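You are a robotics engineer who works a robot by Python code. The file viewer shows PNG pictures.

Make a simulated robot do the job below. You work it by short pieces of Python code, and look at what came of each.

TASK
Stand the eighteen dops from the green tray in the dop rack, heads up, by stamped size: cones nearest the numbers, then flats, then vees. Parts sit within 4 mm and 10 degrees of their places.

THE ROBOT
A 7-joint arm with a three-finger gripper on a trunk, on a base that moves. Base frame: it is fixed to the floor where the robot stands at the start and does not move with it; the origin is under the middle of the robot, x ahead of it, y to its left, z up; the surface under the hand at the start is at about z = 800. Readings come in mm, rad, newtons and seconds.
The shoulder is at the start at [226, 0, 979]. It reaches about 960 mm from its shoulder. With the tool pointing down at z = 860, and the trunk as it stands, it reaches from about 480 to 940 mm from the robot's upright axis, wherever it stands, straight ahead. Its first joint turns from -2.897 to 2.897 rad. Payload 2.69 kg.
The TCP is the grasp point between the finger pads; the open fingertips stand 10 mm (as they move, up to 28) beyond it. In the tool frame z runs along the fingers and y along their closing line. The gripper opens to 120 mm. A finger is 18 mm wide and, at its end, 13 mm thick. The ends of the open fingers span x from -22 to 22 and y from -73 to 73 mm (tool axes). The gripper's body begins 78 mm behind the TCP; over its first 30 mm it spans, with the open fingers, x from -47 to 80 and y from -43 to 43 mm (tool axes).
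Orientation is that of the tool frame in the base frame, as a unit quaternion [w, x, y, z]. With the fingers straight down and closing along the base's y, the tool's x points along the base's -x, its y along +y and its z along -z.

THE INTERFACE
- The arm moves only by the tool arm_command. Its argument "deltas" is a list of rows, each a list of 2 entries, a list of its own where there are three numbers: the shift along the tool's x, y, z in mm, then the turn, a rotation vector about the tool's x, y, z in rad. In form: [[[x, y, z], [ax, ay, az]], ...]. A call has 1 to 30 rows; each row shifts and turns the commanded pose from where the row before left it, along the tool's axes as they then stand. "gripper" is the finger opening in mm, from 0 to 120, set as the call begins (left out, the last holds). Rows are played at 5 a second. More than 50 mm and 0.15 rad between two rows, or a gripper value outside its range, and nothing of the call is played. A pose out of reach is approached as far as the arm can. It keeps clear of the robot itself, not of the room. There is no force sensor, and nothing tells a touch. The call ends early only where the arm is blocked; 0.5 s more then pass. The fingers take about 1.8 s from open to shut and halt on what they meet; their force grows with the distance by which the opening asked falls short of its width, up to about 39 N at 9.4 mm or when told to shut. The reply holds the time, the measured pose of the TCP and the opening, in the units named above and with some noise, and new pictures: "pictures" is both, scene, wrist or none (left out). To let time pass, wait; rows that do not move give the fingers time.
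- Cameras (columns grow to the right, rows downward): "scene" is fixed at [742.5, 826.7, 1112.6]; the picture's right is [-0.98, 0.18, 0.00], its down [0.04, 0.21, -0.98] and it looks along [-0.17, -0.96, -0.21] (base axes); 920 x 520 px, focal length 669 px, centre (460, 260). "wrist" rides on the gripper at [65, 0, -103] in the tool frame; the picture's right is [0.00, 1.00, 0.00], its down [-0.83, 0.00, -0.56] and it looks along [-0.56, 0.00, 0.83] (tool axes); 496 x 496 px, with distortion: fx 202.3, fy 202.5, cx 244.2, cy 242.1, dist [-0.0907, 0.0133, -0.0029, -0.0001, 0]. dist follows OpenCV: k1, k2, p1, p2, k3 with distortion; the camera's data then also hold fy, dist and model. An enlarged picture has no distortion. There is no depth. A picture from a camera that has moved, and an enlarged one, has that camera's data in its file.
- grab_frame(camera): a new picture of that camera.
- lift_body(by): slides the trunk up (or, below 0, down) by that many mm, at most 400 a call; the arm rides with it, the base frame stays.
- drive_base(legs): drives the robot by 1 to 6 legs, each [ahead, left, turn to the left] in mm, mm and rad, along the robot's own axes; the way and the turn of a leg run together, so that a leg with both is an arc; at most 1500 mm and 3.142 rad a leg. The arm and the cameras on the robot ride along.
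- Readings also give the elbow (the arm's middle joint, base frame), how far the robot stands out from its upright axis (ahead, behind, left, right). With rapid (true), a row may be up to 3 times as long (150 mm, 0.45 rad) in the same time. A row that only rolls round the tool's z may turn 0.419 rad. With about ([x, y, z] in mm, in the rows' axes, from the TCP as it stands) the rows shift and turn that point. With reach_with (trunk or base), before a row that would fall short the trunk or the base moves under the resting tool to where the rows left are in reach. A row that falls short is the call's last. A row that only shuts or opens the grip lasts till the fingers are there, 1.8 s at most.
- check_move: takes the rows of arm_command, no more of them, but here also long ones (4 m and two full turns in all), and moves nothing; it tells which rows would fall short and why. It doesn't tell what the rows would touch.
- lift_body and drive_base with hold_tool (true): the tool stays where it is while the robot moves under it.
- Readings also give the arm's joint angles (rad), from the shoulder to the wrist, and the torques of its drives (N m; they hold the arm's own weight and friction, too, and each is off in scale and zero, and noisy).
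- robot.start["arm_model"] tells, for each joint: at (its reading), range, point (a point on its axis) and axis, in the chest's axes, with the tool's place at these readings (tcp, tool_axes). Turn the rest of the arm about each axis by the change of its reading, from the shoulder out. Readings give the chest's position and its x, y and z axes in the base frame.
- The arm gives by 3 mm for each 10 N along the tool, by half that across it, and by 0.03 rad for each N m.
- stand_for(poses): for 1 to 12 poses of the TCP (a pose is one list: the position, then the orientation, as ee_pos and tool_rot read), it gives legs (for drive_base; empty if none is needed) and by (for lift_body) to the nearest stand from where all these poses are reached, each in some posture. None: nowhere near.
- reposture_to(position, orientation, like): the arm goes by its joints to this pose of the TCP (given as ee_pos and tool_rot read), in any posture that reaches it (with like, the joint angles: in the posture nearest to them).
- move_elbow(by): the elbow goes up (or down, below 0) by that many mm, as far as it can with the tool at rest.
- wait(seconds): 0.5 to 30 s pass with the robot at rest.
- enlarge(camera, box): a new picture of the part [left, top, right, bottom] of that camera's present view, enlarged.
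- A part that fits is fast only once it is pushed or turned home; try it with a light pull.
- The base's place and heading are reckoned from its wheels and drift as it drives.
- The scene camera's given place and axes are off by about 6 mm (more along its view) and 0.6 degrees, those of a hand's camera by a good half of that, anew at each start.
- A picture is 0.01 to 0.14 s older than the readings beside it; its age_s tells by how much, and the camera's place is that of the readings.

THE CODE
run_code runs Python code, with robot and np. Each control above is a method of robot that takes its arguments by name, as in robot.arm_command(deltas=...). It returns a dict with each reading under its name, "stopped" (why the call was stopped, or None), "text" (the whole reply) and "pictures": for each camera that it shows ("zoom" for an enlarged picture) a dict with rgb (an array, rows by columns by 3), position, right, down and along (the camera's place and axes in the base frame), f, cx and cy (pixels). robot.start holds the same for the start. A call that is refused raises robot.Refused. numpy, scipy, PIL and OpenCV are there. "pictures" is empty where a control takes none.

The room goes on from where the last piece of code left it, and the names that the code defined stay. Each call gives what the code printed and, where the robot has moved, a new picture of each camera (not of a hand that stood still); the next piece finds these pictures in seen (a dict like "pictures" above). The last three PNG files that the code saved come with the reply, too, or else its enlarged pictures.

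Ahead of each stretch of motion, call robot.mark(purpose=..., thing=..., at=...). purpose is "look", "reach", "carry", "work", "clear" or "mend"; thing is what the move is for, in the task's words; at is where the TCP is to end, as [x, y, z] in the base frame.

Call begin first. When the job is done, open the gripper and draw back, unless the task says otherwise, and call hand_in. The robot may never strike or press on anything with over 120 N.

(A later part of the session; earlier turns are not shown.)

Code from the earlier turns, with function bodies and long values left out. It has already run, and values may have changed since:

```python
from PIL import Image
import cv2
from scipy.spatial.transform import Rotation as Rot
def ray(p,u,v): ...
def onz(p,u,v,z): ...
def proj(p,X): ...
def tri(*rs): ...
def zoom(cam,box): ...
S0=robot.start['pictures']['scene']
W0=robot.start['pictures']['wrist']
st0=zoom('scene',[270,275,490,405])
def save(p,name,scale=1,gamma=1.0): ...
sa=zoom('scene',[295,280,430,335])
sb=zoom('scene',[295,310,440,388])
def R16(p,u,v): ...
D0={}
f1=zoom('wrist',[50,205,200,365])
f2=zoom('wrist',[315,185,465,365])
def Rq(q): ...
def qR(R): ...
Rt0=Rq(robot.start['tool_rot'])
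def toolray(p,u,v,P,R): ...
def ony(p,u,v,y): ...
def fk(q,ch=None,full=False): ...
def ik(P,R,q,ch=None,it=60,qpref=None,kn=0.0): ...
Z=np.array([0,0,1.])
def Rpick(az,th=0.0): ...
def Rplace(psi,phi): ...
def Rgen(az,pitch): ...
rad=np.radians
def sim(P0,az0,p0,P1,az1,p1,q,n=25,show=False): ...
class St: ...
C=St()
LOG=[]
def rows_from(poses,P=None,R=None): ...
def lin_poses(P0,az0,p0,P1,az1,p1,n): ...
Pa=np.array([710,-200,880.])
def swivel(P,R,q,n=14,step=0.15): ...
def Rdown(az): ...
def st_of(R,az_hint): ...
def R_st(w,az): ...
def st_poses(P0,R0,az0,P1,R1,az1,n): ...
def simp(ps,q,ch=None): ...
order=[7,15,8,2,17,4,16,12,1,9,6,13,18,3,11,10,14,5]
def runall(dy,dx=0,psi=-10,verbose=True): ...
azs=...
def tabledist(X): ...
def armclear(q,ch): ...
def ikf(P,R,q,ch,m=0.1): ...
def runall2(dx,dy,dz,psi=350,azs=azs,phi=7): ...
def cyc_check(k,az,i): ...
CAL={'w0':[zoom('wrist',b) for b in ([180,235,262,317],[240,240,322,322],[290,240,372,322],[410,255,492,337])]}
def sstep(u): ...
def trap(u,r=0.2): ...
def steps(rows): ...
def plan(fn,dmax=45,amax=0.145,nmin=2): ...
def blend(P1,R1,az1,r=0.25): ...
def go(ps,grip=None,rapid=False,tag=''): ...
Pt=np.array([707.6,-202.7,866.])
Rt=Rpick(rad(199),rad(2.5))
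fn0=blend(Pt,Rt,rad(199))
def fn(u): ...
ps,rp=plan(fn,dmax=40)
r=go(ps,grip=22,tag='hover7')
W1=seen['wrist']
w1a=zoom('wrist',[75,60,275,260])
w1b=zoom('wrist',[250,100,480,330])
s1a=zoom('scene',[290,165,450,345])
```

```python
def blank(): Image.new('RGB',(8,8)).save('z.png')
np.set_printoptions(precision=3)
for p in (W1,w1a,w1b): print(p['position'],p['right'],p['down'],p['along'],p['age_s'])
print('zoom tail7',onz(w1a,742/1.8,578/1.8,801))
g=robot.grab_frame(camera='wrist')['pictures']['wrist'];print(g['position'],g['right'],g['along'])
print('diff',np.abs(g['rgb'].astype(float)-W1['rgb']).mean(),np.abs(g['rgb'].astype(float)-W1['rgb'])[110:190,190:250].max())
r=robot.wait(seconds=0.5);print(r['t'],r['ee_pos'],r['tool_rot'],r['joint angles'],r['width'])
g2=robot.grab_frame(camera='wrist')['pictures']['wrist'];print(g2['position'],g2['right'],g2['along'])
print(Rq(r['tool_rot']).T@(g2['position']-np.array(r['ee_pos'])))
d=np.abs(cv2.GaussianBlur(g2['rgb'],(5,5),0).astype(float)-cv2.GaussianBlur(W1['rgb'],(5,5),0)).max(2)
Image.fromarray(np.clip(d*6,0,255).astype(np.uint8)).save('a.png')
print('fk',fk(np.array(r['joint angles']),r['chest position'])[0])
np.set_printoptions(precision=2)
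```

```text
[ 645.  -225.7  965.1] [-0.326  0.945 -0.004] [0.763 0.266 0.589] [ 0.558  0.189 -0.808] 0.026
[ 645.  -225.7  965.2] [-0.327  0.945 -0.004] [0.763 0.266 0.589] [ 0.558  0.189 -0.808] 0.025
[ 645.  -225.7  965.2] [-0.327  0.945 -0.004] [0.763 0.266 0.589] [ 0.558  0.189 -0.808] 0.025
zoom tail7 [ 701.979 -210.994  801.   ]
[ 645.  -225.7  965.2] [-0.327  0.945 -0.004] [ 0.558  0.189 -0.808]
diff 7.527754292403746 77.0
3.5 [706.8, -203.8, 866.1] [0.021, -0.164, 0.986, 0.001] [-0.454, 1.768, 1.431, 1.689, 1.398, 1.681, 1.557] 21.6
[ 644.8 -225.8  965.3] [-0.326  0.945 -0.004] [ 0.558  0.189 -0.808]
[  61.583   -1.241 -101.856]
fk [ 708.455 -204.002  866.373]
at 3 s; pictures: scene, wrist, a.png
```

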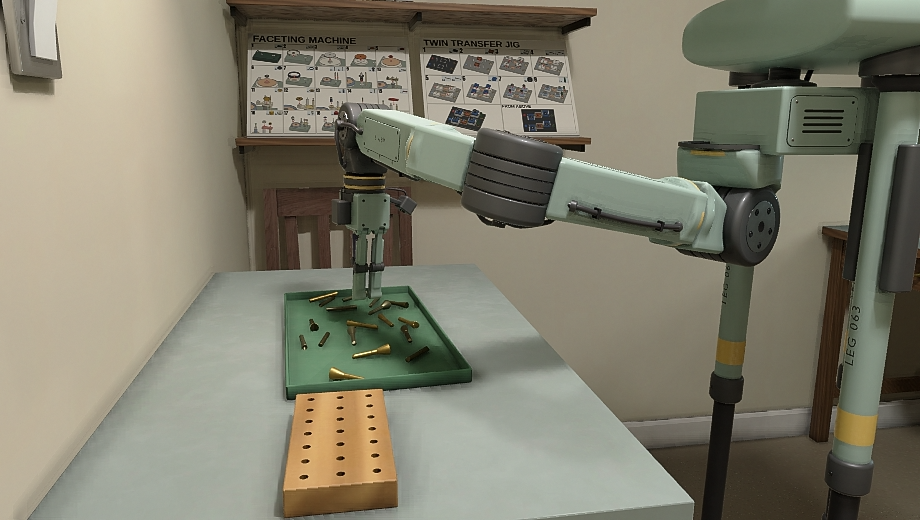

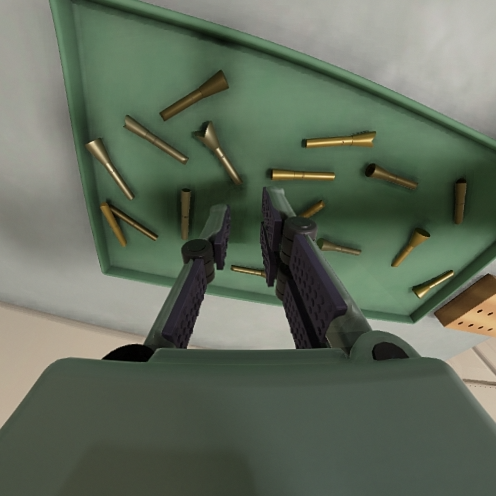

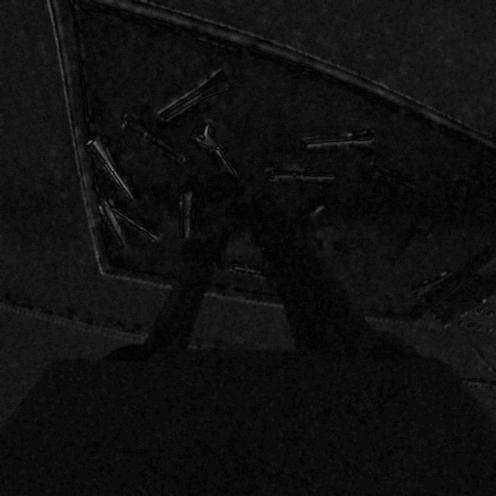

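```python
from scipy.optimize import least_squares
from scipy.ndimage import map_coordinates,gaussian_filter
G=dict(L=50.0,Ls=33.5,r=3.175,r1=3.45)
def basis(u):
    a=np.cross(u,[0,0,1.]) if abs(u[2])<0.9 else np.cross(u,[1.,0,0]); a/=np.linalg.norm(a); return a,np.cross(u,a)
def outline(p,T,u,D,spacing=5,G=G):
    "outline samples: s, radial offset (3D), 2D point, 2D outward normal, tag"
    a,b=basis(u);th=np.linspace(0,2*np.pi,48,endpoint=False);ring=np.outer(np.cos(th),a)+np.outer(np.sin(th),b)
    r1=min(G['r1'],D/2)
    parts=[((0,G['r']),(G['Ls'],G['r'])),((G['Ls'],r1),(G['L'],D/2))];hulls=[];out=[]
    for (s0,ra),(s1,rb) in parts:
        s=np.r_[np.full(48,s0),np.full(48,s1)];off=np.vstack([ring*ra,ring*rb]);uv=proj(p,T+np.outer(s,u)+off)
        h=cv2.convexHull(uv.astype(np.float32),returnPoints=False)[:,0];hulls.append((s[h],off[h],uv[h]))
    for i,(s,off,uv) in enumerate(hulls):
        other=hulls[1-i][2].astype(np.float32);c=uv.mean(0);acc=0
        for j in range(len(s)):
            k=(j+1)%len(s);e=uv[k]-uv[j];l=np.linalg.norm(e)
            if l<1e-6: continue
            n=np.array([e[1],-e[0]])/l
            if n@(uv[j]-c)<0:n=-n
            while acc<l:
                f=acc/l;acc+=spacing;q=uv[j]+e*f
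                if cv2.pointPolygonTest(other,(float(q[0]),float(q[1])),True)>-1.5: continue
                out.append(np.r_[s[j]+(s[k]-s[j])*f,off[j]+(off[k]-off[j])*f,q,n])
            acc-=l
    return np.array(out)
def dopness(p):
    if 'dn' not in p:
        a=gaussian_filter(p['rgb'].astype(float),(0.8,0.8,0)); v=(a[...,0]-a[...,1])/(a.sum(2)+20)
        p['dn']=np.clip((v+0.05)/0.05,0,1)
    return p['dn']
def edges(p,o,k,feat=None):
    F=dopness(p) if feat is None else feat(p);t=np.arange(-k,k+0.01,0.5)
    X=o[:,None,4:6]+o[:,None,6:8]*t[None,:,None]
    H,W=F.shape[:2];ok=(X[...,0].min(1)>1)&(X[...,0].max(1)<W-2)&(X[...,1].min(1)>1)&(X[...,1].max(1)<H-2)
    if F.ndim==2:
        v=map_coordinates(F,[X[...,1],X[...,0]],order=1);g=-(v[:,4:]-v[:,:-4]);thr=0.3
    else:
        v=np.stack([map_coordinates(F[...,c],[X[...,1],X[...,0]],order=1) for c in range(F.shape[2])],-1);g=np.linalg.norm(v[:,4:]-v[:,:-4],axis=2);thr=0.12
    tt=t[2:-2];i=(g*np.exp(-0.5*(tt/k/1.2)**2)).argmax(1);gm=g[np.arange(len(g)),i]
    w=np.clip(g-0.6*gm[:,None],0,None)*(np.abs(tt[None]-tt[i][:,None])<=2)
    d=(w*tt).sum(1)/(w.sum(1)+1e-9)
    return o[:,4:6]+o[:,6:8]*d[:,None],ok&(gm>thr)
def uvec(az,el): return np.array([np.cos(az)*np.cos(el),np.sin(az)*np.cos(el),np.sin(el)])
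def lying(x,y,az,D,zf):
    el=np.arctan((D/2-G['r'])/G['L']);return np.array([x,y,zf+G['r']*np.cos(el)]),uvec(az,el)
def pxmm(p,X): return p['f']/((X-p['position'])@p['along'])
def fit(views,model,x0,D,ks=(3,2,1.2,0.8,0.8),feat=None,sel=None,prior=None,ret_obs=False):
    "model(x)->(T,u[,D]); ks search half-widths in mm"
    x=np.array(x0,float)
    for kmm in ks:
        m=model(x);T,u=m[:2];Dm=m[2] if len(m)>2 else D;obs=[]
        for p in views:
            sc=pxmm(p,T+u*25);o=outline(p,T,u,Dm,max(2,sc*0.7));e,ok=edges(p,o,max(3,kmm*sc),feat)
            if sel is not None: ok&=sel(p,o)
            obs.append((p,o[ok],e[ok],sc))
        def res(x):
            m=model(x);T,u=m[:2];Dn=m[2] if len(m)>2 else D;r=[]
            for p,o,e,sc in obs:
                if len(o)==0: continue
                f=np.clip((o[:,0]-G['Ls'])/(G['L']-G['Ls']),0,1);rr=np.linalg.norm(o[:,1:4],axis=1)
                X=T+np.outer(o[:,0],u)+o[:,1:4]*((rr+f*(Dn-Dm)/2)/rr)[:,None]
                r.append(((proj(p,X)-e)*o[:,6:8]).sum(1)/sc)
            if prior is not None: r.append(prior(x))
            return np.concatenate(r)
        s=least_squares(res,x,loss='cauchy',f_scale=max(0.15,kmm/5),diff_step=None,x_scale='jac');x=s.x
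    info=(len(s.fun),round(float(np.median(np.abs(s.fun))),2))
    return (x,info,obs) if ret_obs else (x,info)
def draw(img,p,T,u,D,scale=1,col=(255,0,0),sp=6):
    for q in outline(p,T,u,D,sp)[:,4:6]:
        cv2.circle(img,(int(round((q[0]+.5)*scale-.5)),int(round((q[1]+.5)*scale-.5))),1,col,-1)
def canvas(p,scale=1,gamma=0.7):
    a=(255*(p['rgb']/255.0)**gamma).astype(np.uint8)
    return np.ascontiguousarray(cv2.resize(a,None,fx=scale,fy=scale,interpolation=cv2.INTER_CUBIC) if scale!=1 else a)
def rawzoom(cam,X,half):
    "enlarge around world point(s), half size in px of the plain picture"
    p=seenp(cam);uv=proj(p,X).mean(0)
    hw=half*(920/520 if cam=='scene' else 1);W,H=(920,520) if cam=='scene' else (496,496)
    cx=np.clip(uv[0],hw,W-hw);cy=np.clip(uv[1],half,H-half)
    return zoom(cam,[cx-hw,cy-half,cx+hw,cy+half])
def seenp(cam): return S0 if cam=='scene' else C.W
def look():
    C.W=robot.grab_frame(camera='wrist')['pictures']['wrist'];return C.W
look()
SZ={1:11,2:9,3:13,4:6.4,5:6.4,6:7.5,7:15,8:11,9:9,10:9,11:11,12:13,13:6.4,14:7.5,15:13,16:15,17:7.5,18:15}
init={k:(T[0],T[1],np.arctan2(*(H-T)[[1,0]])) for k,(H,T) in D0.items()}
def ini(p,h,t,sc=1,z=801):
    H=onz(p,h[0]/sc,h[1]/sc,z);T=onz(p,t[0]/sc,t[1]/sc,z);return (T[0],T[1],np.arctan2(*(H-T)[[1,0]]))
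init[7]=ini(w1a,(590,345),(742,578),1.8);init[17]=ini(w1b,(790,318),(775,475),1.8);init[18]=ini(w1b,(603,730),(752,660),1.8);init[16]=ini(w1b,(620,512),(508,630),1.8)
tiles=[];FIT={}
for k in [1,2,3,6,7,8,9,11,16,17,18,12]:
    T,u=lying(*init[k],SZ[k],797.5);z=rawzoom('wrist',T+u*25,50)
    x,info=fit([z],lambda x:lying(x[0],x[1],x[2],x[4],x[3])+(x[4],),list(init[k])+[797.5,SZ[k]],SZ[k],ks=(4,3,2,1.2,0.8,0.8))
    FIT[k]=(x,z);print(k,x[:2],'az %.1f zf %.1f D %.2f'%(np.degrees(x[2]),x[3],x[4]),info)
    im=canvas(z);draw(im,z,*lying(x[0],x[1],x[2],x[4],x[3]),x[4],sp=8);cv2.putText(im,str(k),(10,30),0,1,(255,255,0),2);tiles.append(cv2.resize(im,(372,372),interpolation=cv2.INTER_AREA))
Image.fromarray(np.vstack([np.hstack(tiles[i:i+4]) for i in (0,4,8)])).save('a.png')
```

```text
1 [ 672.49 -278.91] az 133.5 zf 795.4 D 10.55 (172, 0.12)
2 [ 706.42 -260.35] az -107.6 zf 775.7 D 8.03 (171, 0.07)
3 [ 753.31 -314.41] az -143.9 zf 775.1 D 14.93 (184, 0.1)
6 [ 778.07 -245.96] az -172.2 zf 791.8 D 7.71 (143, 0.14)
7 [ 704.7  -210.63] az -130.1 zf 790.8 D 14.26 (163, 0.1)
8 [ 656.13 -170.75] az 114.9 zf 792.8 D 10.48 (169, 0.05)
9 [ 670.03 -142.07] az -72.1 zf 802.3 D 8.63 (166, 0.08)
11 [651.25 -63.03] az -85.6 zf 795.2 D 10.82 (152, 0.1)
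16 [747.5   32.95] az -169.0 zf 764.4 D 14.39 (167, 0.08)
17 [661.64  21.07] az -129.8 zf 791.5 D 7.38 (127, 0.08)
18 [741.15 134.36] az -22.6 zf 765.6 D 14.24 (177, 0.24)
12 [749.19 -34.69] az -85.9 zf 764.9 D 10.83 (146, 0.07)
at 3 s; pictures: a.png
```

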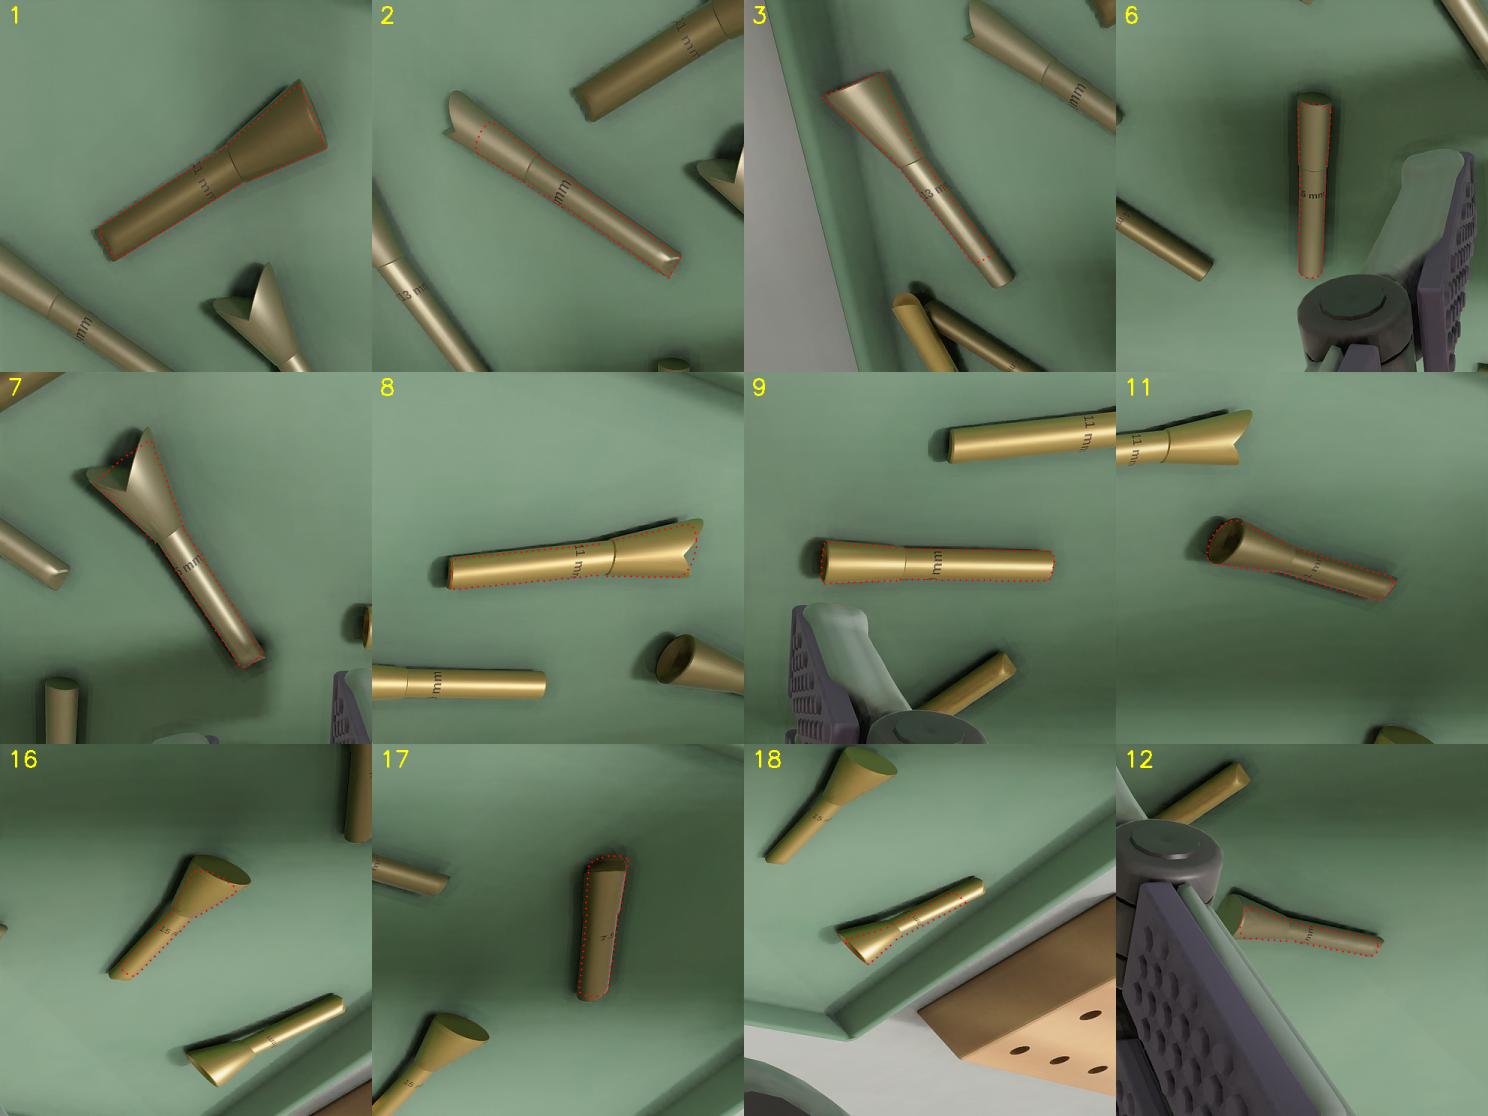

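```python
t=[]
for k in (2,7,16,17):
    z=FIT[k][1];a=gaussian_filter(z['rgb'].astype(float),(0.8,0.8,0)); v=(a[...,0]-a[...,1])/(a.sum(2)+20)
    t.append(cv2.resize(cv2.applyColorMap(np.clip((v+0.12)/0.24*255,0,255).astype(np.uint8),cv2.COLORMAP_JET)[...,::-1],(330,330)))
    print(k,np.percentile(v,[5,30,50,80,93,97,99]).round(3))
a=gaussian_filter(sb['rgb'].astype(float),(0.8,0.8,0)); v=(a[...,0]-a[...,1])/(a.sum(2)+20);print(np.percentile(v,[5,30,50,80,93,97,99]).round(3))
u=cv2.resize(cv2.applyColorMap(np.clip((v+0.12)/0.24*255,0,255).astype(np.uint8),cv2.COLORMAP_JET)[...,::-1],(584,330))
Image.fromarray(np.hstack(t[:3]+[u])).save('a.png')
```

```text
2 [-0.1  -0.1  -0.09 -0.08  0.04  0.06  0.07]
7 [-0.1  -0.1  -0.09 -0.08  0.02  0.04  0.05]
16 [-0.12 -0.1  -0.09 -0.08 -0.    0.07  0.1 ]
17 [-0.12 -0.11 -0.11 -0.09 -0.04  0.07  0.08]
[-0.12 -0.1  -0.09 -0.09  0.03  0.07  0.08]
at 3 s; pictures: a.png
```

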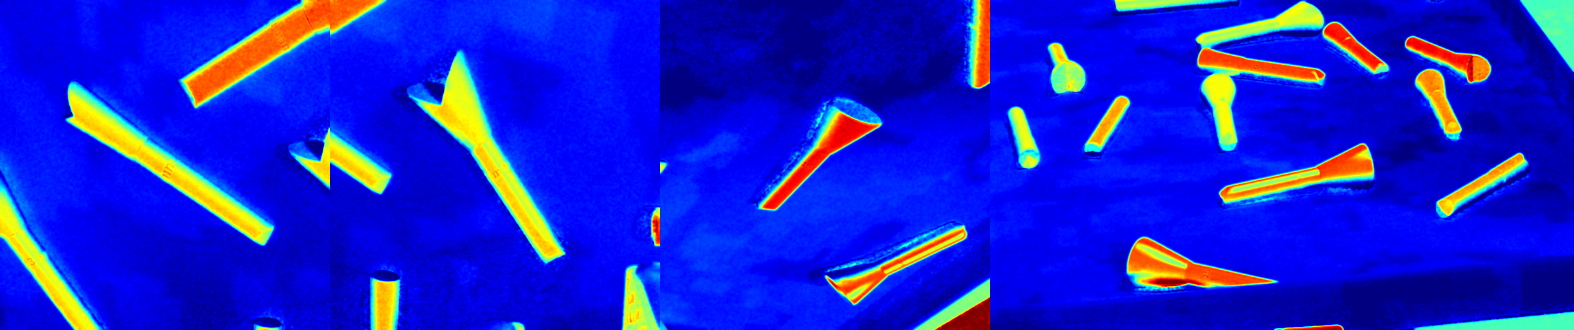

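```python
ft=zoom('wrist',[195,180,295,280]);fs=zoom('scene',[332,255,402,325])
CAL['ft1']=ft;CAL['fs1']=fs
save(ft,'a.png',2,0.55);save(fs['rgb'][:,200:720],'b.png',1.8,0.8)
print(ft['f'],fs['f'],fs['cx'],fs['cy'])
```

```text
990.8 4967.4 1150.9 37.1
at 3 s; pictures: a.png, b.png
```

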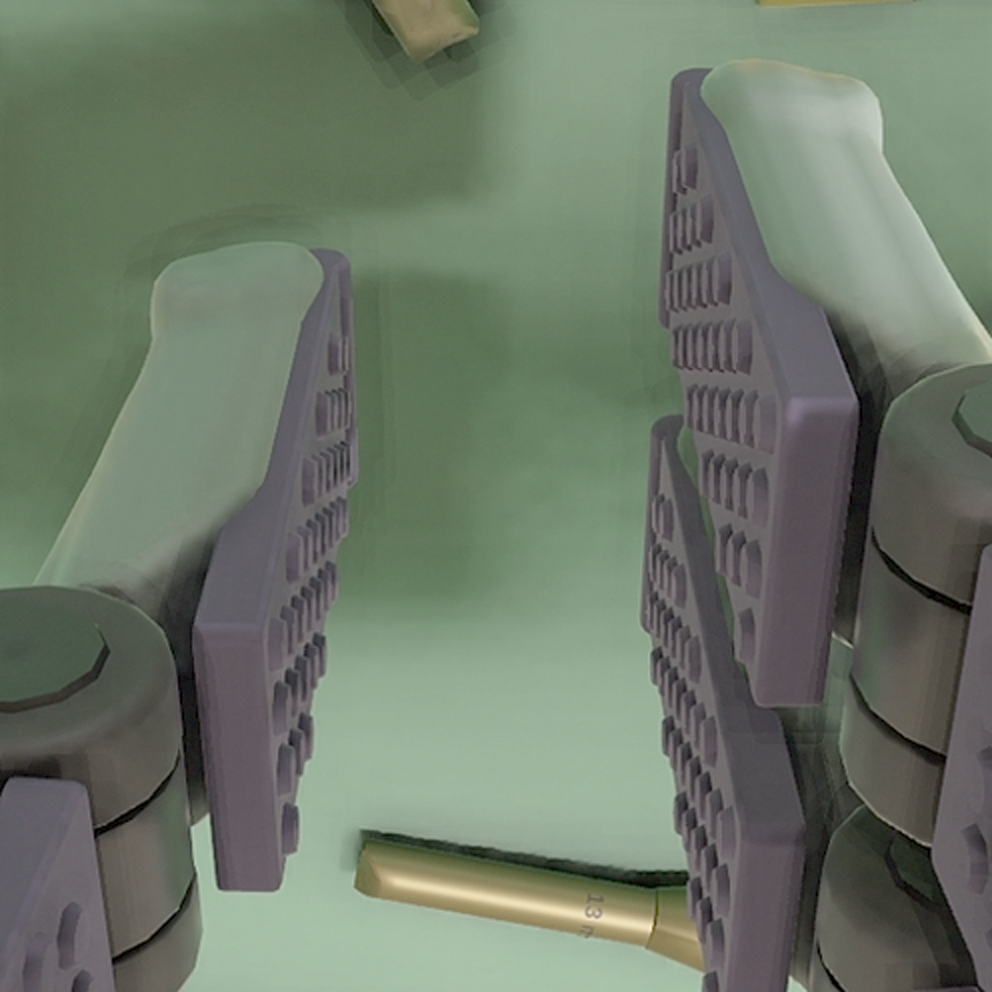

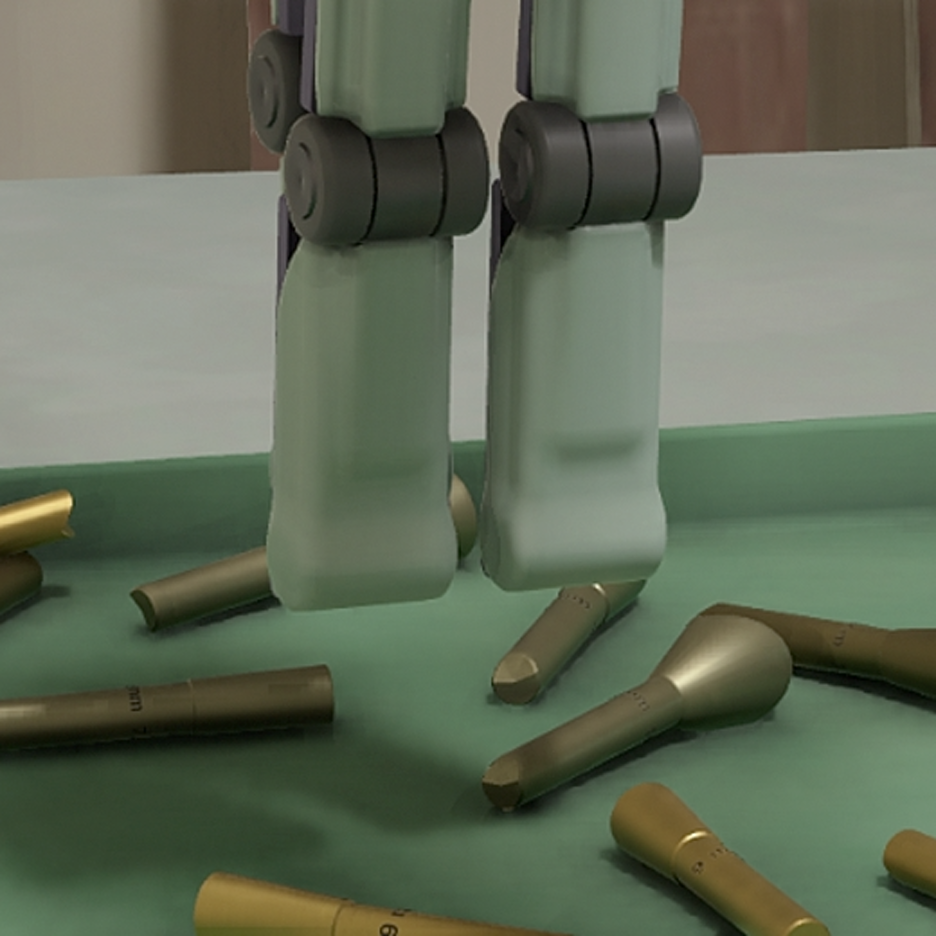

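```python
def dopness(p):
    if 'dn2' not in p:
        a=np.log(gaussian_filter(p['rgb'].astype(float),(0.9,0.9,0))+10); c=np.stack([a[...,0]-a[...,1],a[...,2]-a[...,1]],-1)
        m=c[...,0]<-0.15; ref=np.median(c[m],0) if m.sum()>100 else np.array([-0.25,-0.22])
        d=c-ref; v=np.maximum(d[...,0],0)+np.maximum(d[...,0]-d[...,1],0)*0.8
        p['dn2']=np.clip((v-0.05)/0.2,0,1)
    return p['dn2']
MNT_P=np.array([65,0,-103.]);_al=Rt0.T@W0['along'];_an=np.arctan2(0.5562,0.831)
MNT_R=np.array([[0,1,0],[-np.cos(_an),0,-np.sin(_an)],[-np.sin(_an),0,np.cos(_an)]]).T  # columns right, down, along in tool
def camR(p): return Rot.from_matrix(np.stack([p['right'],p['down'],p['along']],1)).as_matrix()
def hand_of(p):
    "tool pose implied by the given wrist-camera pose"
    R=camR(p)@MNT_R.T; return np.array(p['position'])-R@MNT_P,R
K=dict(s=np.zeros(6),w=np.zeros(6))
def isw(p): return np.linalg.norm(np.array(p.get('pos0',p['position']))-S0['position'])>1
def cal(p,K_=None):
    K_=K if K_ is None else K_
    if 'raw' in p: p=p['raw']
    k=K_['w'] if isw(p) else K_['s'];R=camR(p);R2=R@Rot.from_rotvec(k[3:]).as_matrix()
    dopness(p) if p['rgb'].ndim==3 and p.get('needdn',False) else None
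    q=dict(p);q.update(position=np.array(p['position'])+R@k[:3],right=R2[:,0],down=R2[:,1],along=R2[:,2],raw=p,pos0=p['position']);return q
def holes_in(p,guess,rmm=3.8):
    "centres of the dark hole ellipses near predicted places"
    g=gaussian_filter(p['rgb'].astype(float)[...,0],0.6);out={}
    for key,X in guess.items():
        th=np.linspace(0,2*np.pi,40,endpoint=False);ring=np.stack([np.cos(th),np.sin(th),0*th],1)
        if (X-p['position'])@p['along']<30: continue
        big=proj(p,X+ring*rmm*2.6)
        if big.min()<1 or big[:,0].max()>g.shape[1]-2 or big[:,1].max()>g.shape[0]-2: continue
        m=np.zeros(g.shape,np.uint8);cv2.fillPoly(m,[big.round().astype(np.int32)],1);m=m>0
        rim=map_coordinates(g,[big[:,1],big[:,0]],order=1)
        if rim.min()<0.62*np.median(rim): continue
        bg=np.median(rim);w=np.clip((0.82*bg-g)/(0.2*bg),0,1)*m
        n,lab,st,_=cv2.connectedComponentsWithStats((w>0.3).astype(np.uint8))
        if n<2: continue
        j=1+st[1:,4].argmax();w=w*cv2.dilate((lab==j).astype(np.uint8),np.ones((3,3)))
        ar=cv2.contourArea(proj(p,X+ring*rmm).astype(np.float32));yy,xx=np.mgrid[:g.shape[0],:g.shape[1]]
        if not 0.65<w.sum()/ar<1.4: continue
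        out[key]=np.array([(w*xx).sum()/w.sum(),(w*yy).sum()/w.sum(),2*rmm*np.sqrt(w.sum()/ar)])
    return out
def rackholes(x):
    "x: centre x,y,z,yaw ; key (row 0 = nearest the numbers, col 0 = 15 mm)"
    c,s=np.cos(x[3]),np.sin(x[3]);return {(r,cc):np.array([x[0]+c*(r-1)*30-s*(cc-3)*26,x[1]+s*(r-1)*30+c*(cc-3)*26,x[2]]) for r in range(3) for cc in range(7)}
RK=np.array([750.8,234.3,820.4,0.0])
wr1=zoom('wrist',[420,265,496,341]);srA=zoom('scene',[260,385,430,490])
HO=[]
for p in (srA,CAL['w0'][3],wr1):
    h=holes_in(p,rackholes(RK));print(len(h),np.round([v[2] for v in h.values()],1));HO.append((p,h))
im=canvas(wr1)
for k,X in rackholes(RK).items(): cv2.circle(im,tuple(proj(wr1,X)[0].round().astype(int).tolist()),2,(255,0,0),-1)
Image.fromarray(np.hstack([im,(255*cv2.resize(dopness(FIT[16][1]),(496,496))).astype(np.uint8)[...,None].repeat(3,2),(255*dopness(sb)[:496,:700]).astype(np.uint8)[...,None].repeat(3,2)])).save('a.png')
```

```text
21 [7.4 7.4 7.4 7.4 7.5 7.5 7.5 7.5 7.5 7.5 7.5 7.5 7.5 7.5 7.5 7.5 7.5 7.4 7.5 7.4 7.5]
11 [7.5 7.6 7.6 7.6 7.5 7.6 7.7 7.7 7.6 7.5 7.5]
0 []
at 3 s; pictures: a.png
```

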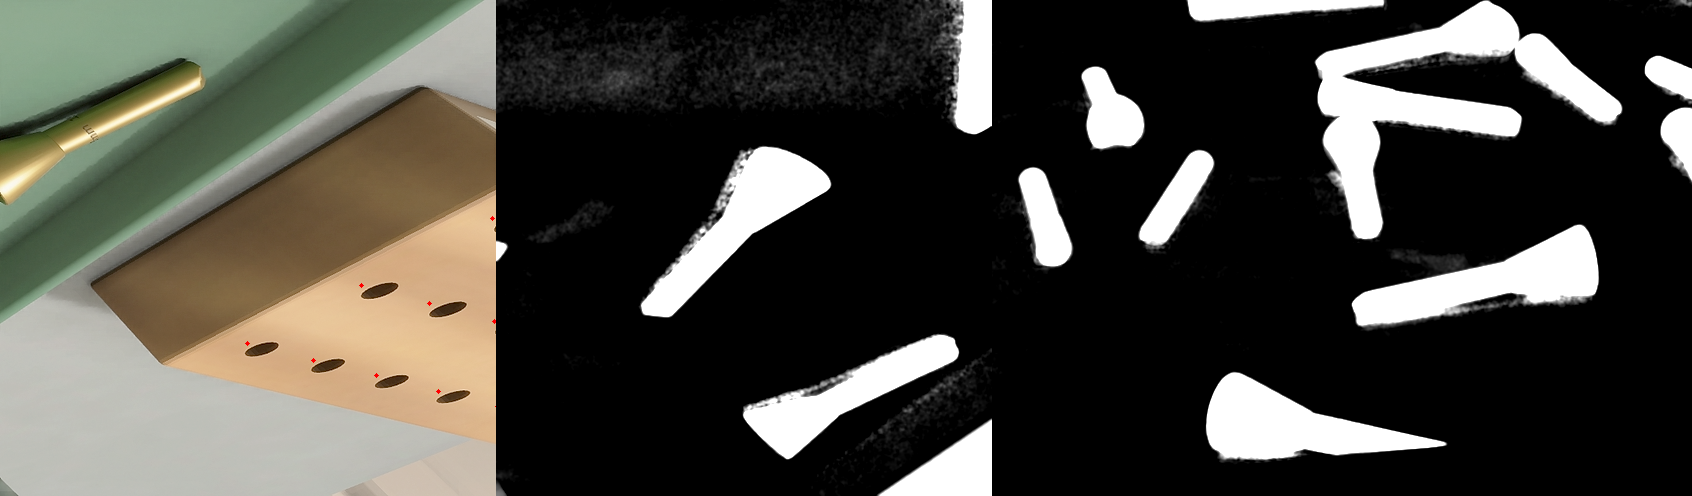

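```python
HO[2]=(wr1,holes_in(wr1,rackholes(RK+[-0.5,6,0,0])));print(HO[2][1].keys())
PADS=[(f1,120,[((9,-1),(553,63)),((-9,-1),(584,174))],1.6),(f2,120,[((22,1),(179,70)),((4,1),(146,177)),((-4,1),(133,216)),((-22,1),(106,302))],1.6),
      (ft,21.6,[((9,-1),(349,254)),((-9,-1),(357,485)),((22,1),(670,73)),((4,1),(660,327)),((-4,1),(652,422)),((-22,1),(641,630))],2)]
use=[1,2,3,6,8,9,10,11,12,13,14,15,16,17,5]
VIEWS={k:[] for k in use}
for k in use:
    T,u=lying(*init[k],SZ[k],797.5)
    cands=CAL['w0'][:3]+[sa,sb]+([FIT[k][1]] if k in FIT else [])
    for p in cands:
        uv=proj(p,np.array([T,T+u*50]));h,w=p['rgb'].shape[:2]
        if uv.min()>5 and uv[:,0].max()<w-5 and uv[:,1].max()<h-5: dopness(p);VIEWS[k].append(p)
def selv(k):
    vee=k in (2,4,7,8,15,17)
    return lambda p,o:(o[:,0]<(42 if vee else 51))
# per-view fits give the edge points
DOBS=[]
for k in use:
    for p in VIEWS[k]:
        x,info,obs=fit([p],lambda x:lying(x[0],x[1],x[2],SZ[k],797.5),init[k],SZ[k],ks=(4,3,2,1.2,0.8),sel=selv(k),ret_obs=True)
        if info[0]>40: DOBS.append((k,)+obs[0])
print(len(DOBS))
def ba_res(x,parts=False):
    K_=dict(s=x[0:6],w=x[6:12]);rk=x[12:16];zf=x[16];zt={120:x[17],21.6:x[18]};r={}
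    r['prior']=np.r_[x[0:3]/np.array([5,5,8]),x[3:6]/0.009,x[6:9]/2.5,x[9:12]/0.005,(x[17]-10)/1.5]
    Hs=rackholes(rk);r['holes']=np.concatenate([((proj(cal(p,K_),np.array([Hs[k] for k in h]))-np.array([v[:2] for v in h.values()]))/(p['f']*0.0006)).ravel() for p,h in HO])
    rr=[]
    for p,w,pts,sc in PADS:
        P,R=hand_of(p);X=np.array([P+R@np.array([a[0],a[1]*w/2,zt[w]]) for a,_ in pts]);uv=(np.array([b for _,b in pts])+.5)/sc-.5
        rr.append(((proj(cal(p,K_),X)-uv)/(p['f']*0.003)).ravel())
    r['pads']=np.concatenate(rr);rr=[];cache={}
    for k,p,o,e,sc in DOBS:
        i=19+3*use.index(k);T,u=lying(*x[i:i+3],SZ[k],zf)
        if id(p) not in cache: cache[id(p)]=cal(p,K_)
        rr.append(((proj(cache[id(p)],T+np.outer(o[:,0],u)+o[:,1:4])-e)*o[:,6:8]).sum(1)/sc/0.3*np.sqrt(6/len(o)))
    r['dops']=np.concatenate(rr)
    return r if parts else np.concatenate(list(r.values()))
x0=np.r_[np.zeros(12),RK,797.5,10,28,np.concatenate([init[k] for k in use])]
s=least_squares(ba_res,x0,x_scale='jac',loss='soft_l1');xb=s.x
cov=np.sqrt(np.diag(np.linalg.inv(s.jac.T@s.jac)))
np.set_printoptions(precision=3)
print('scene',xb[:3],np.degrees(xb[3:6]),cov[:3]);print('wrist',xb[6:9],np.degrees(xb[9:12]),cov[6:9],np.degrees(cov[9:12]));print('rack',xb[12:16],cov[12:16],'zf,tips',xb[16:19],cov[16:19])
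print({k:(round(float(np.sqrt(np.mean(v**2))),2),len(v)) for k,v in ba_res(xb,True).items()});print(ba_res(xb,True)['pads'])
print(hand_of(W0)[0],hand_of(W1)[0],C.P)
np.set_printoptions(precision=2);blank()
```

```text
dict_keys([(1, 0), (2, 0), (2, 1), (2, 2)])
Traceback (most recent call last):
  File "code21", line 20, in <module>
    x,info,obs=fit([p],lambda x:lying(x[0],x[1],x[2],SZ[k],797.5),init[k],SZ[k],ks=(4,3,2,1.2,0.8),sel=selv(k),ret_obs=True)
               ~~~^^^^^^^^^^^^^^^^^^^^^^^^^^^^^^^^^^^^^^^^^^^^^^^^^^^^^^^^^^^^^^^^^^^^^^^^^^^^^^^^^^^^^^^^^^^^^^^^^^^^^^^^^^
  File "code17", line 67, in fit
    s=least_squares(res,x,loss='cauchy',f_scale=max(0.15,kmm/5),diff_step=None,x_scale='jac');x=s.x
  File "code17", line 66, in res
    return np.concatenate(r)
           ~~~~~~~~~~~~~~^^^
ValueError: need at least one array to concatenate
at 3 s; pictures: none, as the robot has not moved
```

```python
DOBS=[]
for k in use:
    for p in VIEWS[k]:
        try: x,info,obs=fit([p],lambda x:lying(x[0],x[1],x[2],SZ[k],797.5),init[k],SZ[k],ks=(4,3,2,1.2,0.8),sel=selv(k),ret_obs=True)
        except ValueError: print('skip',k);continue
        if info[0]>40: DOBS.append((k,)+obs[0])
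print(len(DOBS))
def ba_res(x,parts=False):
    K_=dict(s=x[0:6],w=x[6:12]);rk=x[12:16];zf=x[16];zt={120:x[17],21.6:x[18]};r={}
    r['prior']=np.r_[x[0:3]/np.array([5,5,8]),x[3:6]/0.009,x[6:9]/2.5,x[9:12]/0.005,(x[17]-10)/1.5]
    Hs=rackholes(rk);r['holes']=np.concatenate([((proj(cal(p,K_),np.array([Hs[k] for k in h]))-np.array([v[:2] for v in h.values()]))/(p['f']*0.0006)).ravel() for p,h in HO])
    rr=[]
    for p,w,pts,sc in PADS:
        P,R=hand_of(p);X=np.array([P+R@np.array([a[0],a[1]*w/2,zt[w]]) for a,_ in pts]);uv=(np.array([b for _,b in pts])+.5)/sc-.5
        rr.append(((proj(cal(p,K_),X)-uv)/(p['f']*0.003)).ravel())
    r['pads']=np.concatenate(rr);rr=[];cache={}
    for k,p,o,e,sc in DOBS:
        i=19+3*use.index(k);T,u=lying(*x[i:i+3],SZ[k],zf)
        if id(p) not in cache: cache[id(p)]=cal(p,K_)
        rr.append(((proj(cache[id(p)],T+np.outer(o[:,0],u)+o[:,1:4])-e)*o[:,6:8]).sum(1)/sc/0.3*np.sqrt(6/len(o)))
    r['dops']=np.concatenate(rr)
    return r if parts else np.concatenate(list(r.values()))
x0=np.r_[np.zeros(12),RK,797.5,10,28,np.concatenate([init[k] for k in use])]
s=least_squares(ba_res,x0,x_scale='jac',loss='soft_l1');xb=s.x
cov=np.sqrt(np.diag(np.linalg.pinv(s.jac.T@s.jac)))
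np.set_printoptions(precision=3)
print('scene',xb[:3],np.degrees(xb[3:6]),cov[:3]);print('wrist',xb[6:9],np.degrees(xb[9:12]),cov[6:9],np.degrees(cov[9:12]));print('rack',xb[12:16],cov[12:16],'zf,tips',xb[16:19],cov[16:19])
print({k:(round(float(np.sqrt(np.mean(v**2))),2),len(v)) for k,v in ba_res(xb,True).items()});print(ba_res(xb,True)['pads'])
print(hand_of(W0)[0],hand_of(W1)[0],C.P)
np.set_printoptions(precision=2);blank()
```

```text
skip 17
45
scene [ 7.345 -4.627 -1.094] [ 0.083 -0.357 -0.357] [0.823 1.662 1.088]
wrist [-1.594 -1.446  1.431] [-0.368  0.227 -0.375] [0.139 0.892 1.315] [0.018 0.023 0.039]
rack [746.33  231.562 823.042   0.006] [0.293 0.377 1.582 0.001] zf,tips [801.485   9.11   26.142] [1.589 1.553 1.641]
{'prior': (0.85, 13), 'holes': (0.26, 72), 'pads': (0.43, 24), 'dops': (0.22, 5223)}
[-0.238 -0.288  0.011 -1.139  0.185  0.376 -0.206 -0.167 -0.37   1.004 -0.362  0.202  0.105  0.462  0.053 -0.459  0.604  0.253 -0.294 -0.361  0.021  0.48
 -0.229 -0.24 ]
[ 442.6   -232.499 1023.9  ] [ 710.393 -203.516  864.772] [ 707.6 -202.7  866. ]
at 3 s; pictures: z.png
```

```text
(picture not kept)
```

```python
K['s']=xb[:6].copy();K['w']=xb[6:12].copy();RK=xb[12:16].copy();ZF=xb[16]
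DP={k:xb[19+3*i:22+3*i].copy() for i,k in enumerate(use)}
def cz(cam,X,half):
    p=rawzoom(cam,X,half);return cal(p)
init[4]=ini(cal(w1a),(178,660),(268,825),1.8,806)
for k in (7,18):
    x,info=fit([cal(FIT[k][1])],lambda x:lying(x[0],x[1],x[2],SZ[k],ZF),ini(cal(w1a),(590,345),(742,578),1.8,805) if k==7 else ini(cal(w1b),(603,730),(752,660),1.8,805),SZ[k],ks=(4,3,2,1.2,0.8),sel=selv(k));DP[k]=x;print(k,x,info)
DP[4]=np.array(init[4])
free=lambda x:(x[:3],uvec(x[3],x[4]))
T,u=lying(*DP[7],15,ZF);v7=[cal(FIT[7][1]),cal(fs)]
x7,info=fit(v7,free,np.r_[T,DP[7][2],0.07],15,ks=(2,1.2,0.8),sel=selv(7));print('D7 free',x7[:3],np.degrees(x7[3:]),info)
def ztip(w): return 26.9+(np.sqrt(57.5**2-((w-36)/2)**2)-np.sqrt(57.5**2-7.2**2))
def fingers(P,R,w,z0=None):
    "tip rectangles of the three fingers"
    z=ztip(w) if z0 is None else z0
    return [np.array([P+R@np.array([x,y,z]) for x,y in ((a,c),(b,c),(b,d),(a,d))]) for a,b,c,d in ((4,22,w/2,w/2+13),(-22,-4,w/2,w/2+13),(-9,9,-w/2,-w/2-13))]
# tray inner floor corners from the pictures
cw1a,cw1b=cal(w1a),cal(w1b);cst=cal(st0)
TRAY=np.array([onz(cst,*uv,ZF+12) for uv in [(92,440),(815,375),(572,45),(85,75)]]);print(TRAY)
def topmap(fp=None,box=(590,850,-345,100),sc=2.0,skip=()):
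    x0,x1,y0,y1=box;im=np.full((int((x1-x0)*sc),int((y1-y0)*sc),3),(70,120,80),np.uint8)
    f=lambda X:np.stack([(np.atleast_2d(X)[:,1]-y0)*sc,(np.atleast_2d(X)[:,0]-x0)*sc],1).round().astype(np.int32)
    cv2.polylines(im,[f(TRAY)],True,(0,0,0),1)
    for k in DP:
        if k in skip: continue
        cv2.fillPoly(im,[f(doppoly(k))],(220,190,90));cv2.putText(im,str(k),tuple(f(doppoly(k).mean(0))[0].tolist()),0,0.45,(255,255,255),1)
    for F in (fp or []): cv2.polylines(im,[f(F)],True,(255,60,60),1)
    return im
def doppoly(k):
    x,y,az=DP[k];h=np.array([np.cos(az),np.sin(az)]);n=np.array([-h[1],h[0]]);R=SZ[k]/2
    return np.array([[x,y]+h*s+n*r for s,r in ((0,3.2),(33.5,3.2),(50,R),(50,-R),(33.5,-3.2),(0,-3.2))])
def graspP(k,xh,w,th,zc,dy=0,dp=None):
    "hand pose with the head end at tool x=xh; lowest finger corner zc over the floor"
    x,y,az=DP[k] if dp is None else dp;R=Rpick(az,th);h=np.array([np.cos(az),np.sin(az),0])
    Hd=np.array([x,y,ZF+5])+h*50
    P=Hd-R@np.array([xh,-dy,ztip(w)-4]);P[2]=ZF+zc-(R@np.array([22,0,ztip(w)]))[2];return P,R
fp=[]
for k in DP:
    w=SZ[k]+7;P,R=graspP(k,16 if SZ[k]>10 else 10,w,0,0.5)
    if k in (7,15,8,2,17,4): fp+=fingers(P,R,w)
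Image.fromarray(topmap(fp,sc=2.4)).save('a.png')
p=cal(fs);im=canvas(p);P,R=hand_of(W1)
for F in fingers(P,R,21.6): cv2.polylines(im,[proj(p,F).round().astype(np.int32)],True,(255,0,0),1)
draw(im,p,*free(x7),15,col=(255,255,0));im2=canvas(v7[0]);draw(im2,v7[0],*free(x7),15)
Image.fromarray(np.hstack([im[:496,250:750],im2])).save('b.png')
```

```text
7 [ 702.54 -211.02   -2.26] (124, 0.12)
18 [713.38  68.01  -0.46] (135, 0.14)
D7 free [ 702.49 -211.04  804.51] [-129.52    4.46] (215, 0.14)
[[ 806.01   86.7   813.49]
 [ 592.21   70.14  813.49]
 [ 627.37 -342.25  813.49]
 [ 839.86 -322.65  813.49]]
at 3 s; pictures: a.png, b.png
```

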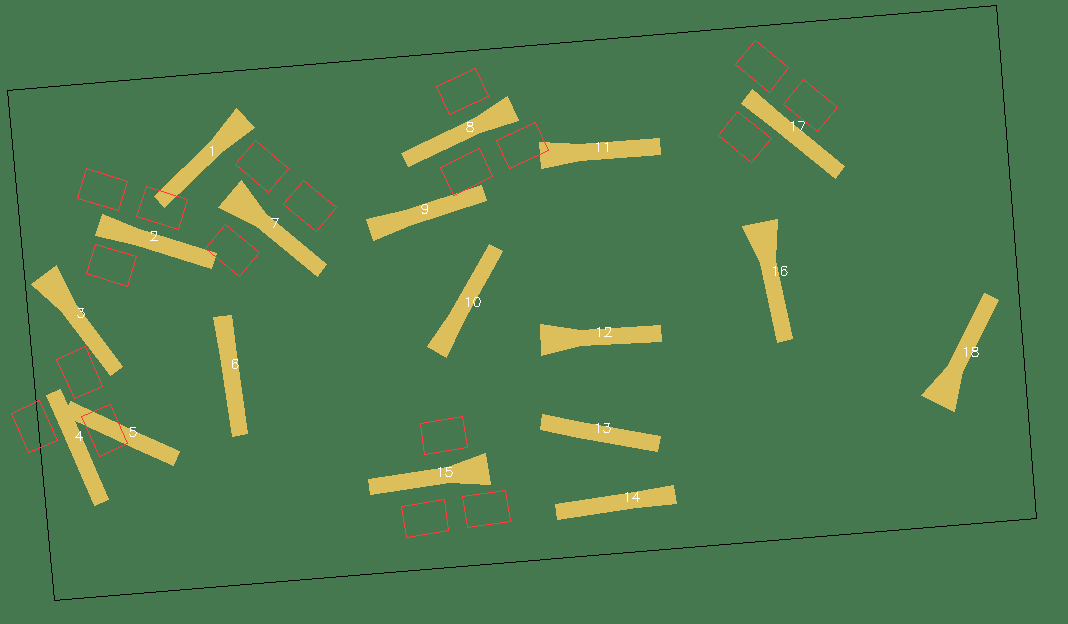

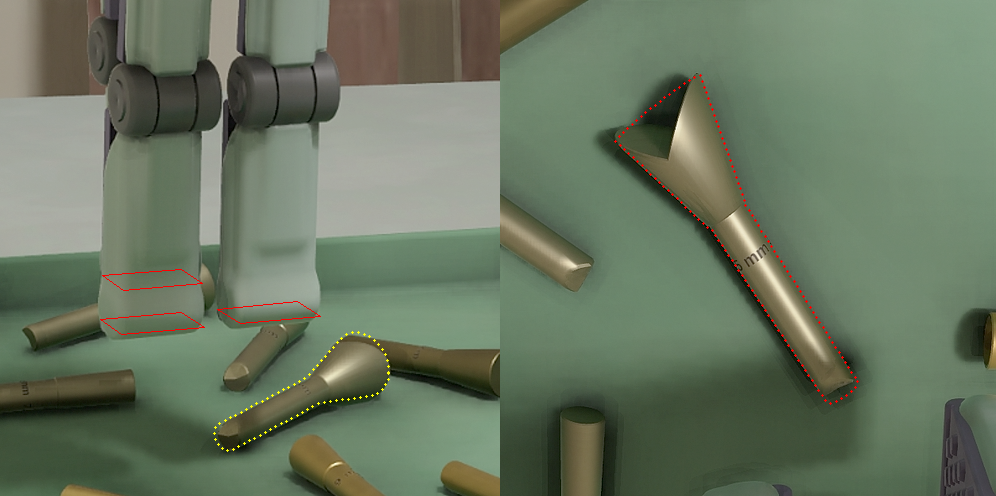

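```python
P1,R1=hand_of(W1);p=cal(s1a)
for uv in [(526,153),(548,155),(526,240),(548,256)]:
    o,d=toolray(p,uv[0]/1.5,uv[1]/1.5,P1,R1);print('box',o+d*(-47-o[0])/d[0])
for uv in [(622,128),(774,128),(628,280),(772,280)]:
    o,d=toolray(p,uv[0]/1.5,uv[1]/1.5,P1,R1);print('palm',o+d*(43-o[1])/d[1])
def sync():
    "offset of the true hand (from its camera) against the commanded pose"
    look();C.Ph,C.Rh=hand_of(C.W);C.dP=C.Ph-C.P;C.dR=C.Rh@C.R.T
    print('  hand',C.Ph,'dP',C.dP,'dR',(Rot.from_matrix(C.dR).as_rotvec()*1000).round(1),'cam-ee',C.Ph-C.Pm)
    LOG[-1].update(Ph=C.Ph.copy(),Rh=C.Rh.copy())
def cmd_of(P,R): return P-C.dP,C.dR.T@R
def near(az,ref): return az+2*np.pi*np.round((ref-az)/2/np.pi)
sync()
DP[7]=np.array([x7[0],x7[1],x7[3]])
Pg,Rg=graspP(7,16,18,rad(1.5),0.6,dy=1.0)
Pc,Rc=cmd_of(Pg+Z*17,Rg)
fn0=blend(Pc,Rc,near(DP[7][2],C.az),r=0.4)
def fn(u):
    p,R=fn0(u);p=p.copy();p[2]=C.P[2]+(Pc[2]-C.P[2])*float(sstep(u**1.3));return p,R
ps,rp=plan(fn,nmin=5)
robot.mark(purpose='reach',thing='15 mm vee dop',at=Pg.tolist())
go(ps,grip=18,tag='low7');sync()
def showpick(k,T,u,w=None,name='a.png',zw=None,zs=None):
    w=C.w if w is None else w;ims=[]
    for p in (zw,zs):
        im=canvas(p,gamma=0.65)
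        for F in fingers(C.Ph,C.Rh,w): cv2.polylines(im,[proj(p,F).round().astype(np.int32)],True,(255,0,0),1)
        draw(im,p,T,u,SZ[k],col=(255,255,0),sp=9);ims.append(im if im.shape[1]<500 else im[12:508,130:790])
    Image.fromarray(np.hstack(ims)).save(name)
def intool(T,u): return C.Rh.T@(T-C.Ph),C.Rh.T@(T+50*u-C.Ph),C.Rh.T@u
T,u=free(x7);zw=cz('wrist',T+28*u,48);zs=cz('scene',T+28*u+Z*8,36)
x7b,info=fit([zw,zs],free,x7,15,ks=(2,1.2,0.8),sel=selv(7));print('D7',x7b[:3],np.degrees(x7b[3:]),info,intool(*free(x7b)))
showpick(7,*free(x7b),zw=zw,zs=zs)
```

```text
box [ -47.    -12.37 -122.64]
box [ -47.     11.27 -124.7 ]
box [-47.   -12.   -91.95]
box [-47.    11.84 -89.78]
palm [ -32.02   43.   -137.23]
palm [  23.06   43.   -136.55]
palm [-29.32  43.   -85.55]
palm [ 23.5   43.   -83.54]
  hand [ 710.25 -203.66  865.  ] dP [ 2.65 -0.96 -1.  ] dR [-5.2  1.8  0.8] cam-ee [ 3.05 -0.16 -0.8 ]
low7 rows 7 t 5.3 stop None cmd [ 677.05 -236.13  847.29] err [-0.25  0.33 -0.89] rot(mrad) [-2. -4. -0.] w 17.7 elbow [564.0, 103.1, 1057.4] chest z 978.2
  q [-0.4   1.79  1.49  1.74  1.37  1.63  0.9 ] tq [-1.16, 13.18, -9.5, -2.25, 0.09, -0.15, 0.26]
  hand [ 676.79 -236.56  846.41] dP [-0.25 -0.42 -0.88] dR [-3.  -2.   3.6] cam-ee [-0.01 -0.76  0.01]
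D7 [ 702.04 -209.03  805.38] [-129.47    4.29] (153, 0.09) (array([-36.03,  -2.  ,  42.14]), array([13.69, -1.92, 36.9 ]), array([ 0.99,  0.  , -0.1 ]))
at 5 s; pictures: scene, wrist, a.png
```

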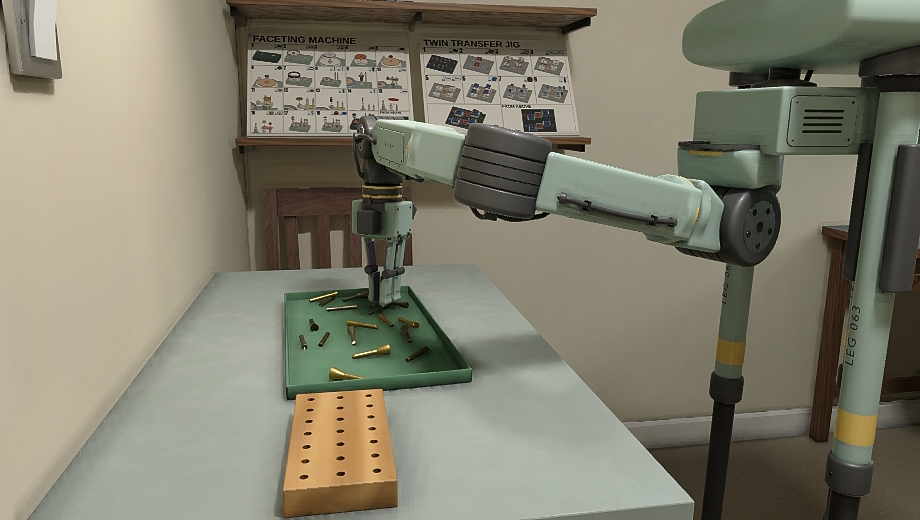

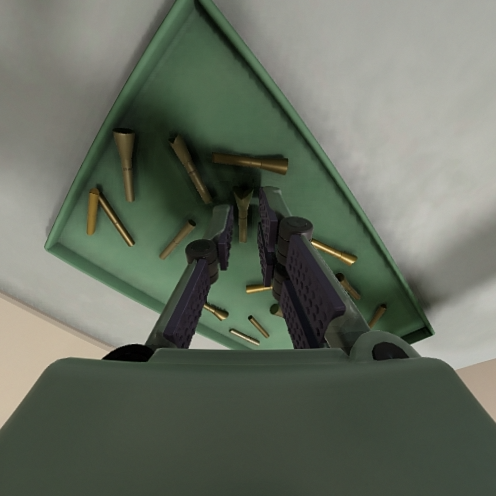

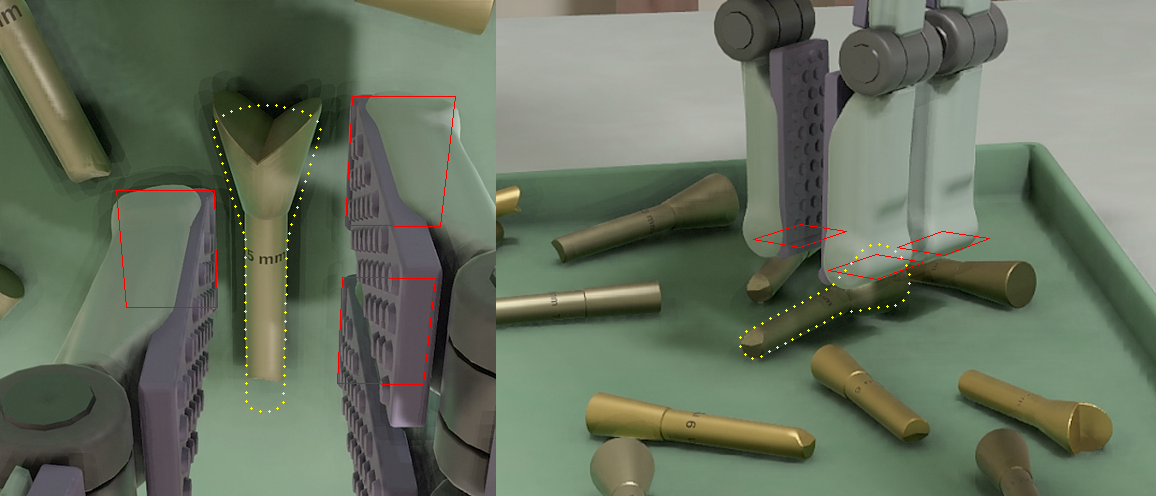

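```python
def ravg(*Rs): return Rot.from_matrix(np.array(Rs)).mean().as_matrix()
HANDS=[dict(cam=np.array(W0['position']),P=np.array([441.3,-231.9,1024.6]),R=ravg(Rt0,hand_of(W0)[1])),
       dict(cam=np.array(W1['position']),P=np.array([707.1,-203.5,866.0]),R=ravg(LOG[0]['Rm'],hand_of(W1)[1])),
       dict(cam=np.array(C.W['position']),P=(C.Pm*2+C.P)/3,R=ravg(C.Rm,hand_of(C.W)[1]))]
def hid(p): 
    if 'hid' in p: return p['hid']
    d=[np.linalg.norm(h['cam']-p['position']) for h in HANDS];return len(d)-1-int(np.argmin(d[::-1]))
def cal(p,K_=None,hand=None):
    K_=K if K_ is None else K_
    if 'raw' in p: p=p['raw']
    if isw(p):
        i=hid(p);P,R=(HANDS[i]['P'],HANDS[i]['R']) if hand is None else hand
        if 'h' in K_ and i<len(K_['h']): P=P+K_['h'][i][:3];R=Rot.from_rotvec(K_['h'][i][3:]).as_matrix()@R
        pos=P+R@MNT_P;R=R@MNT_R;k=K_['w']
    else: pos=np.array(p['position']);R=camR(p);k=K_['s']
    R2=R@Rot.from_rotvec(k[3:]).as_matrix()
    q=dict(p);q.update(position=pos+R@k[:3],right=R2[:,0],down=R2[:,1],along=R2[:,2],raw=p,pos0=p['position']);return q
# add the present view
Kold={'s':K['s'].copy(),'w':K['w'].copy()}
ft2=zoom('wrist',[195,180,295,280]);fs2=zoom('scene',[350,258,420,328])
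DOBS2=list(DOBS)
for k in (1,2,3,6,5,8,13,14):
    T,u=lying(*DP[k],SZ[k],ZF);z=rawzoom('wrist',T+u*25,50);p=cal(z)
    try: x,info,obs=fit([p],lambda x:lying(x[0],x[1],x[2],SZ[k],ZF+0.8),DP[k]+[-3,0,0],SZ[k],ks=(4,3,2,1.2,0.8),sel=selv(k),ret_obs=True)
    except ValueError: continue
    print(k,x-DP[k],info)
    if info[0]>60 and info[1]<0.2: DOBS2.append((k,z)+obs[0][1:])
save(ft2,'a.png',1.5,0.55);save(fs2['rgb'][:,200:720],'b.png',1.8,0.8);save(cal(fs)['rgb'][:10,:10],'z.png')
```

```text
1 [-2.51  0.33  0.  ] (171, 0.05)
2 [-2.26  0.12 -0.01] (135, 0.1)
3 [-2.52  0.16 -0.  ] (173, 0.09)
6 [-2.74  0.03 -0.  ] (132, 0.06)
5 [-2.5  -0.02  0.  ] (149, 0.04)
8 [ 0.09 -7.26 -0.  ] (55, 0.1)
13 [-2.07  0.07 -0.  ] (113, 0.09)
14 [-2.03  0.41 -0.01] (134, 0.11)
at 5 s; pictures: a.png, b.png, z.png
```

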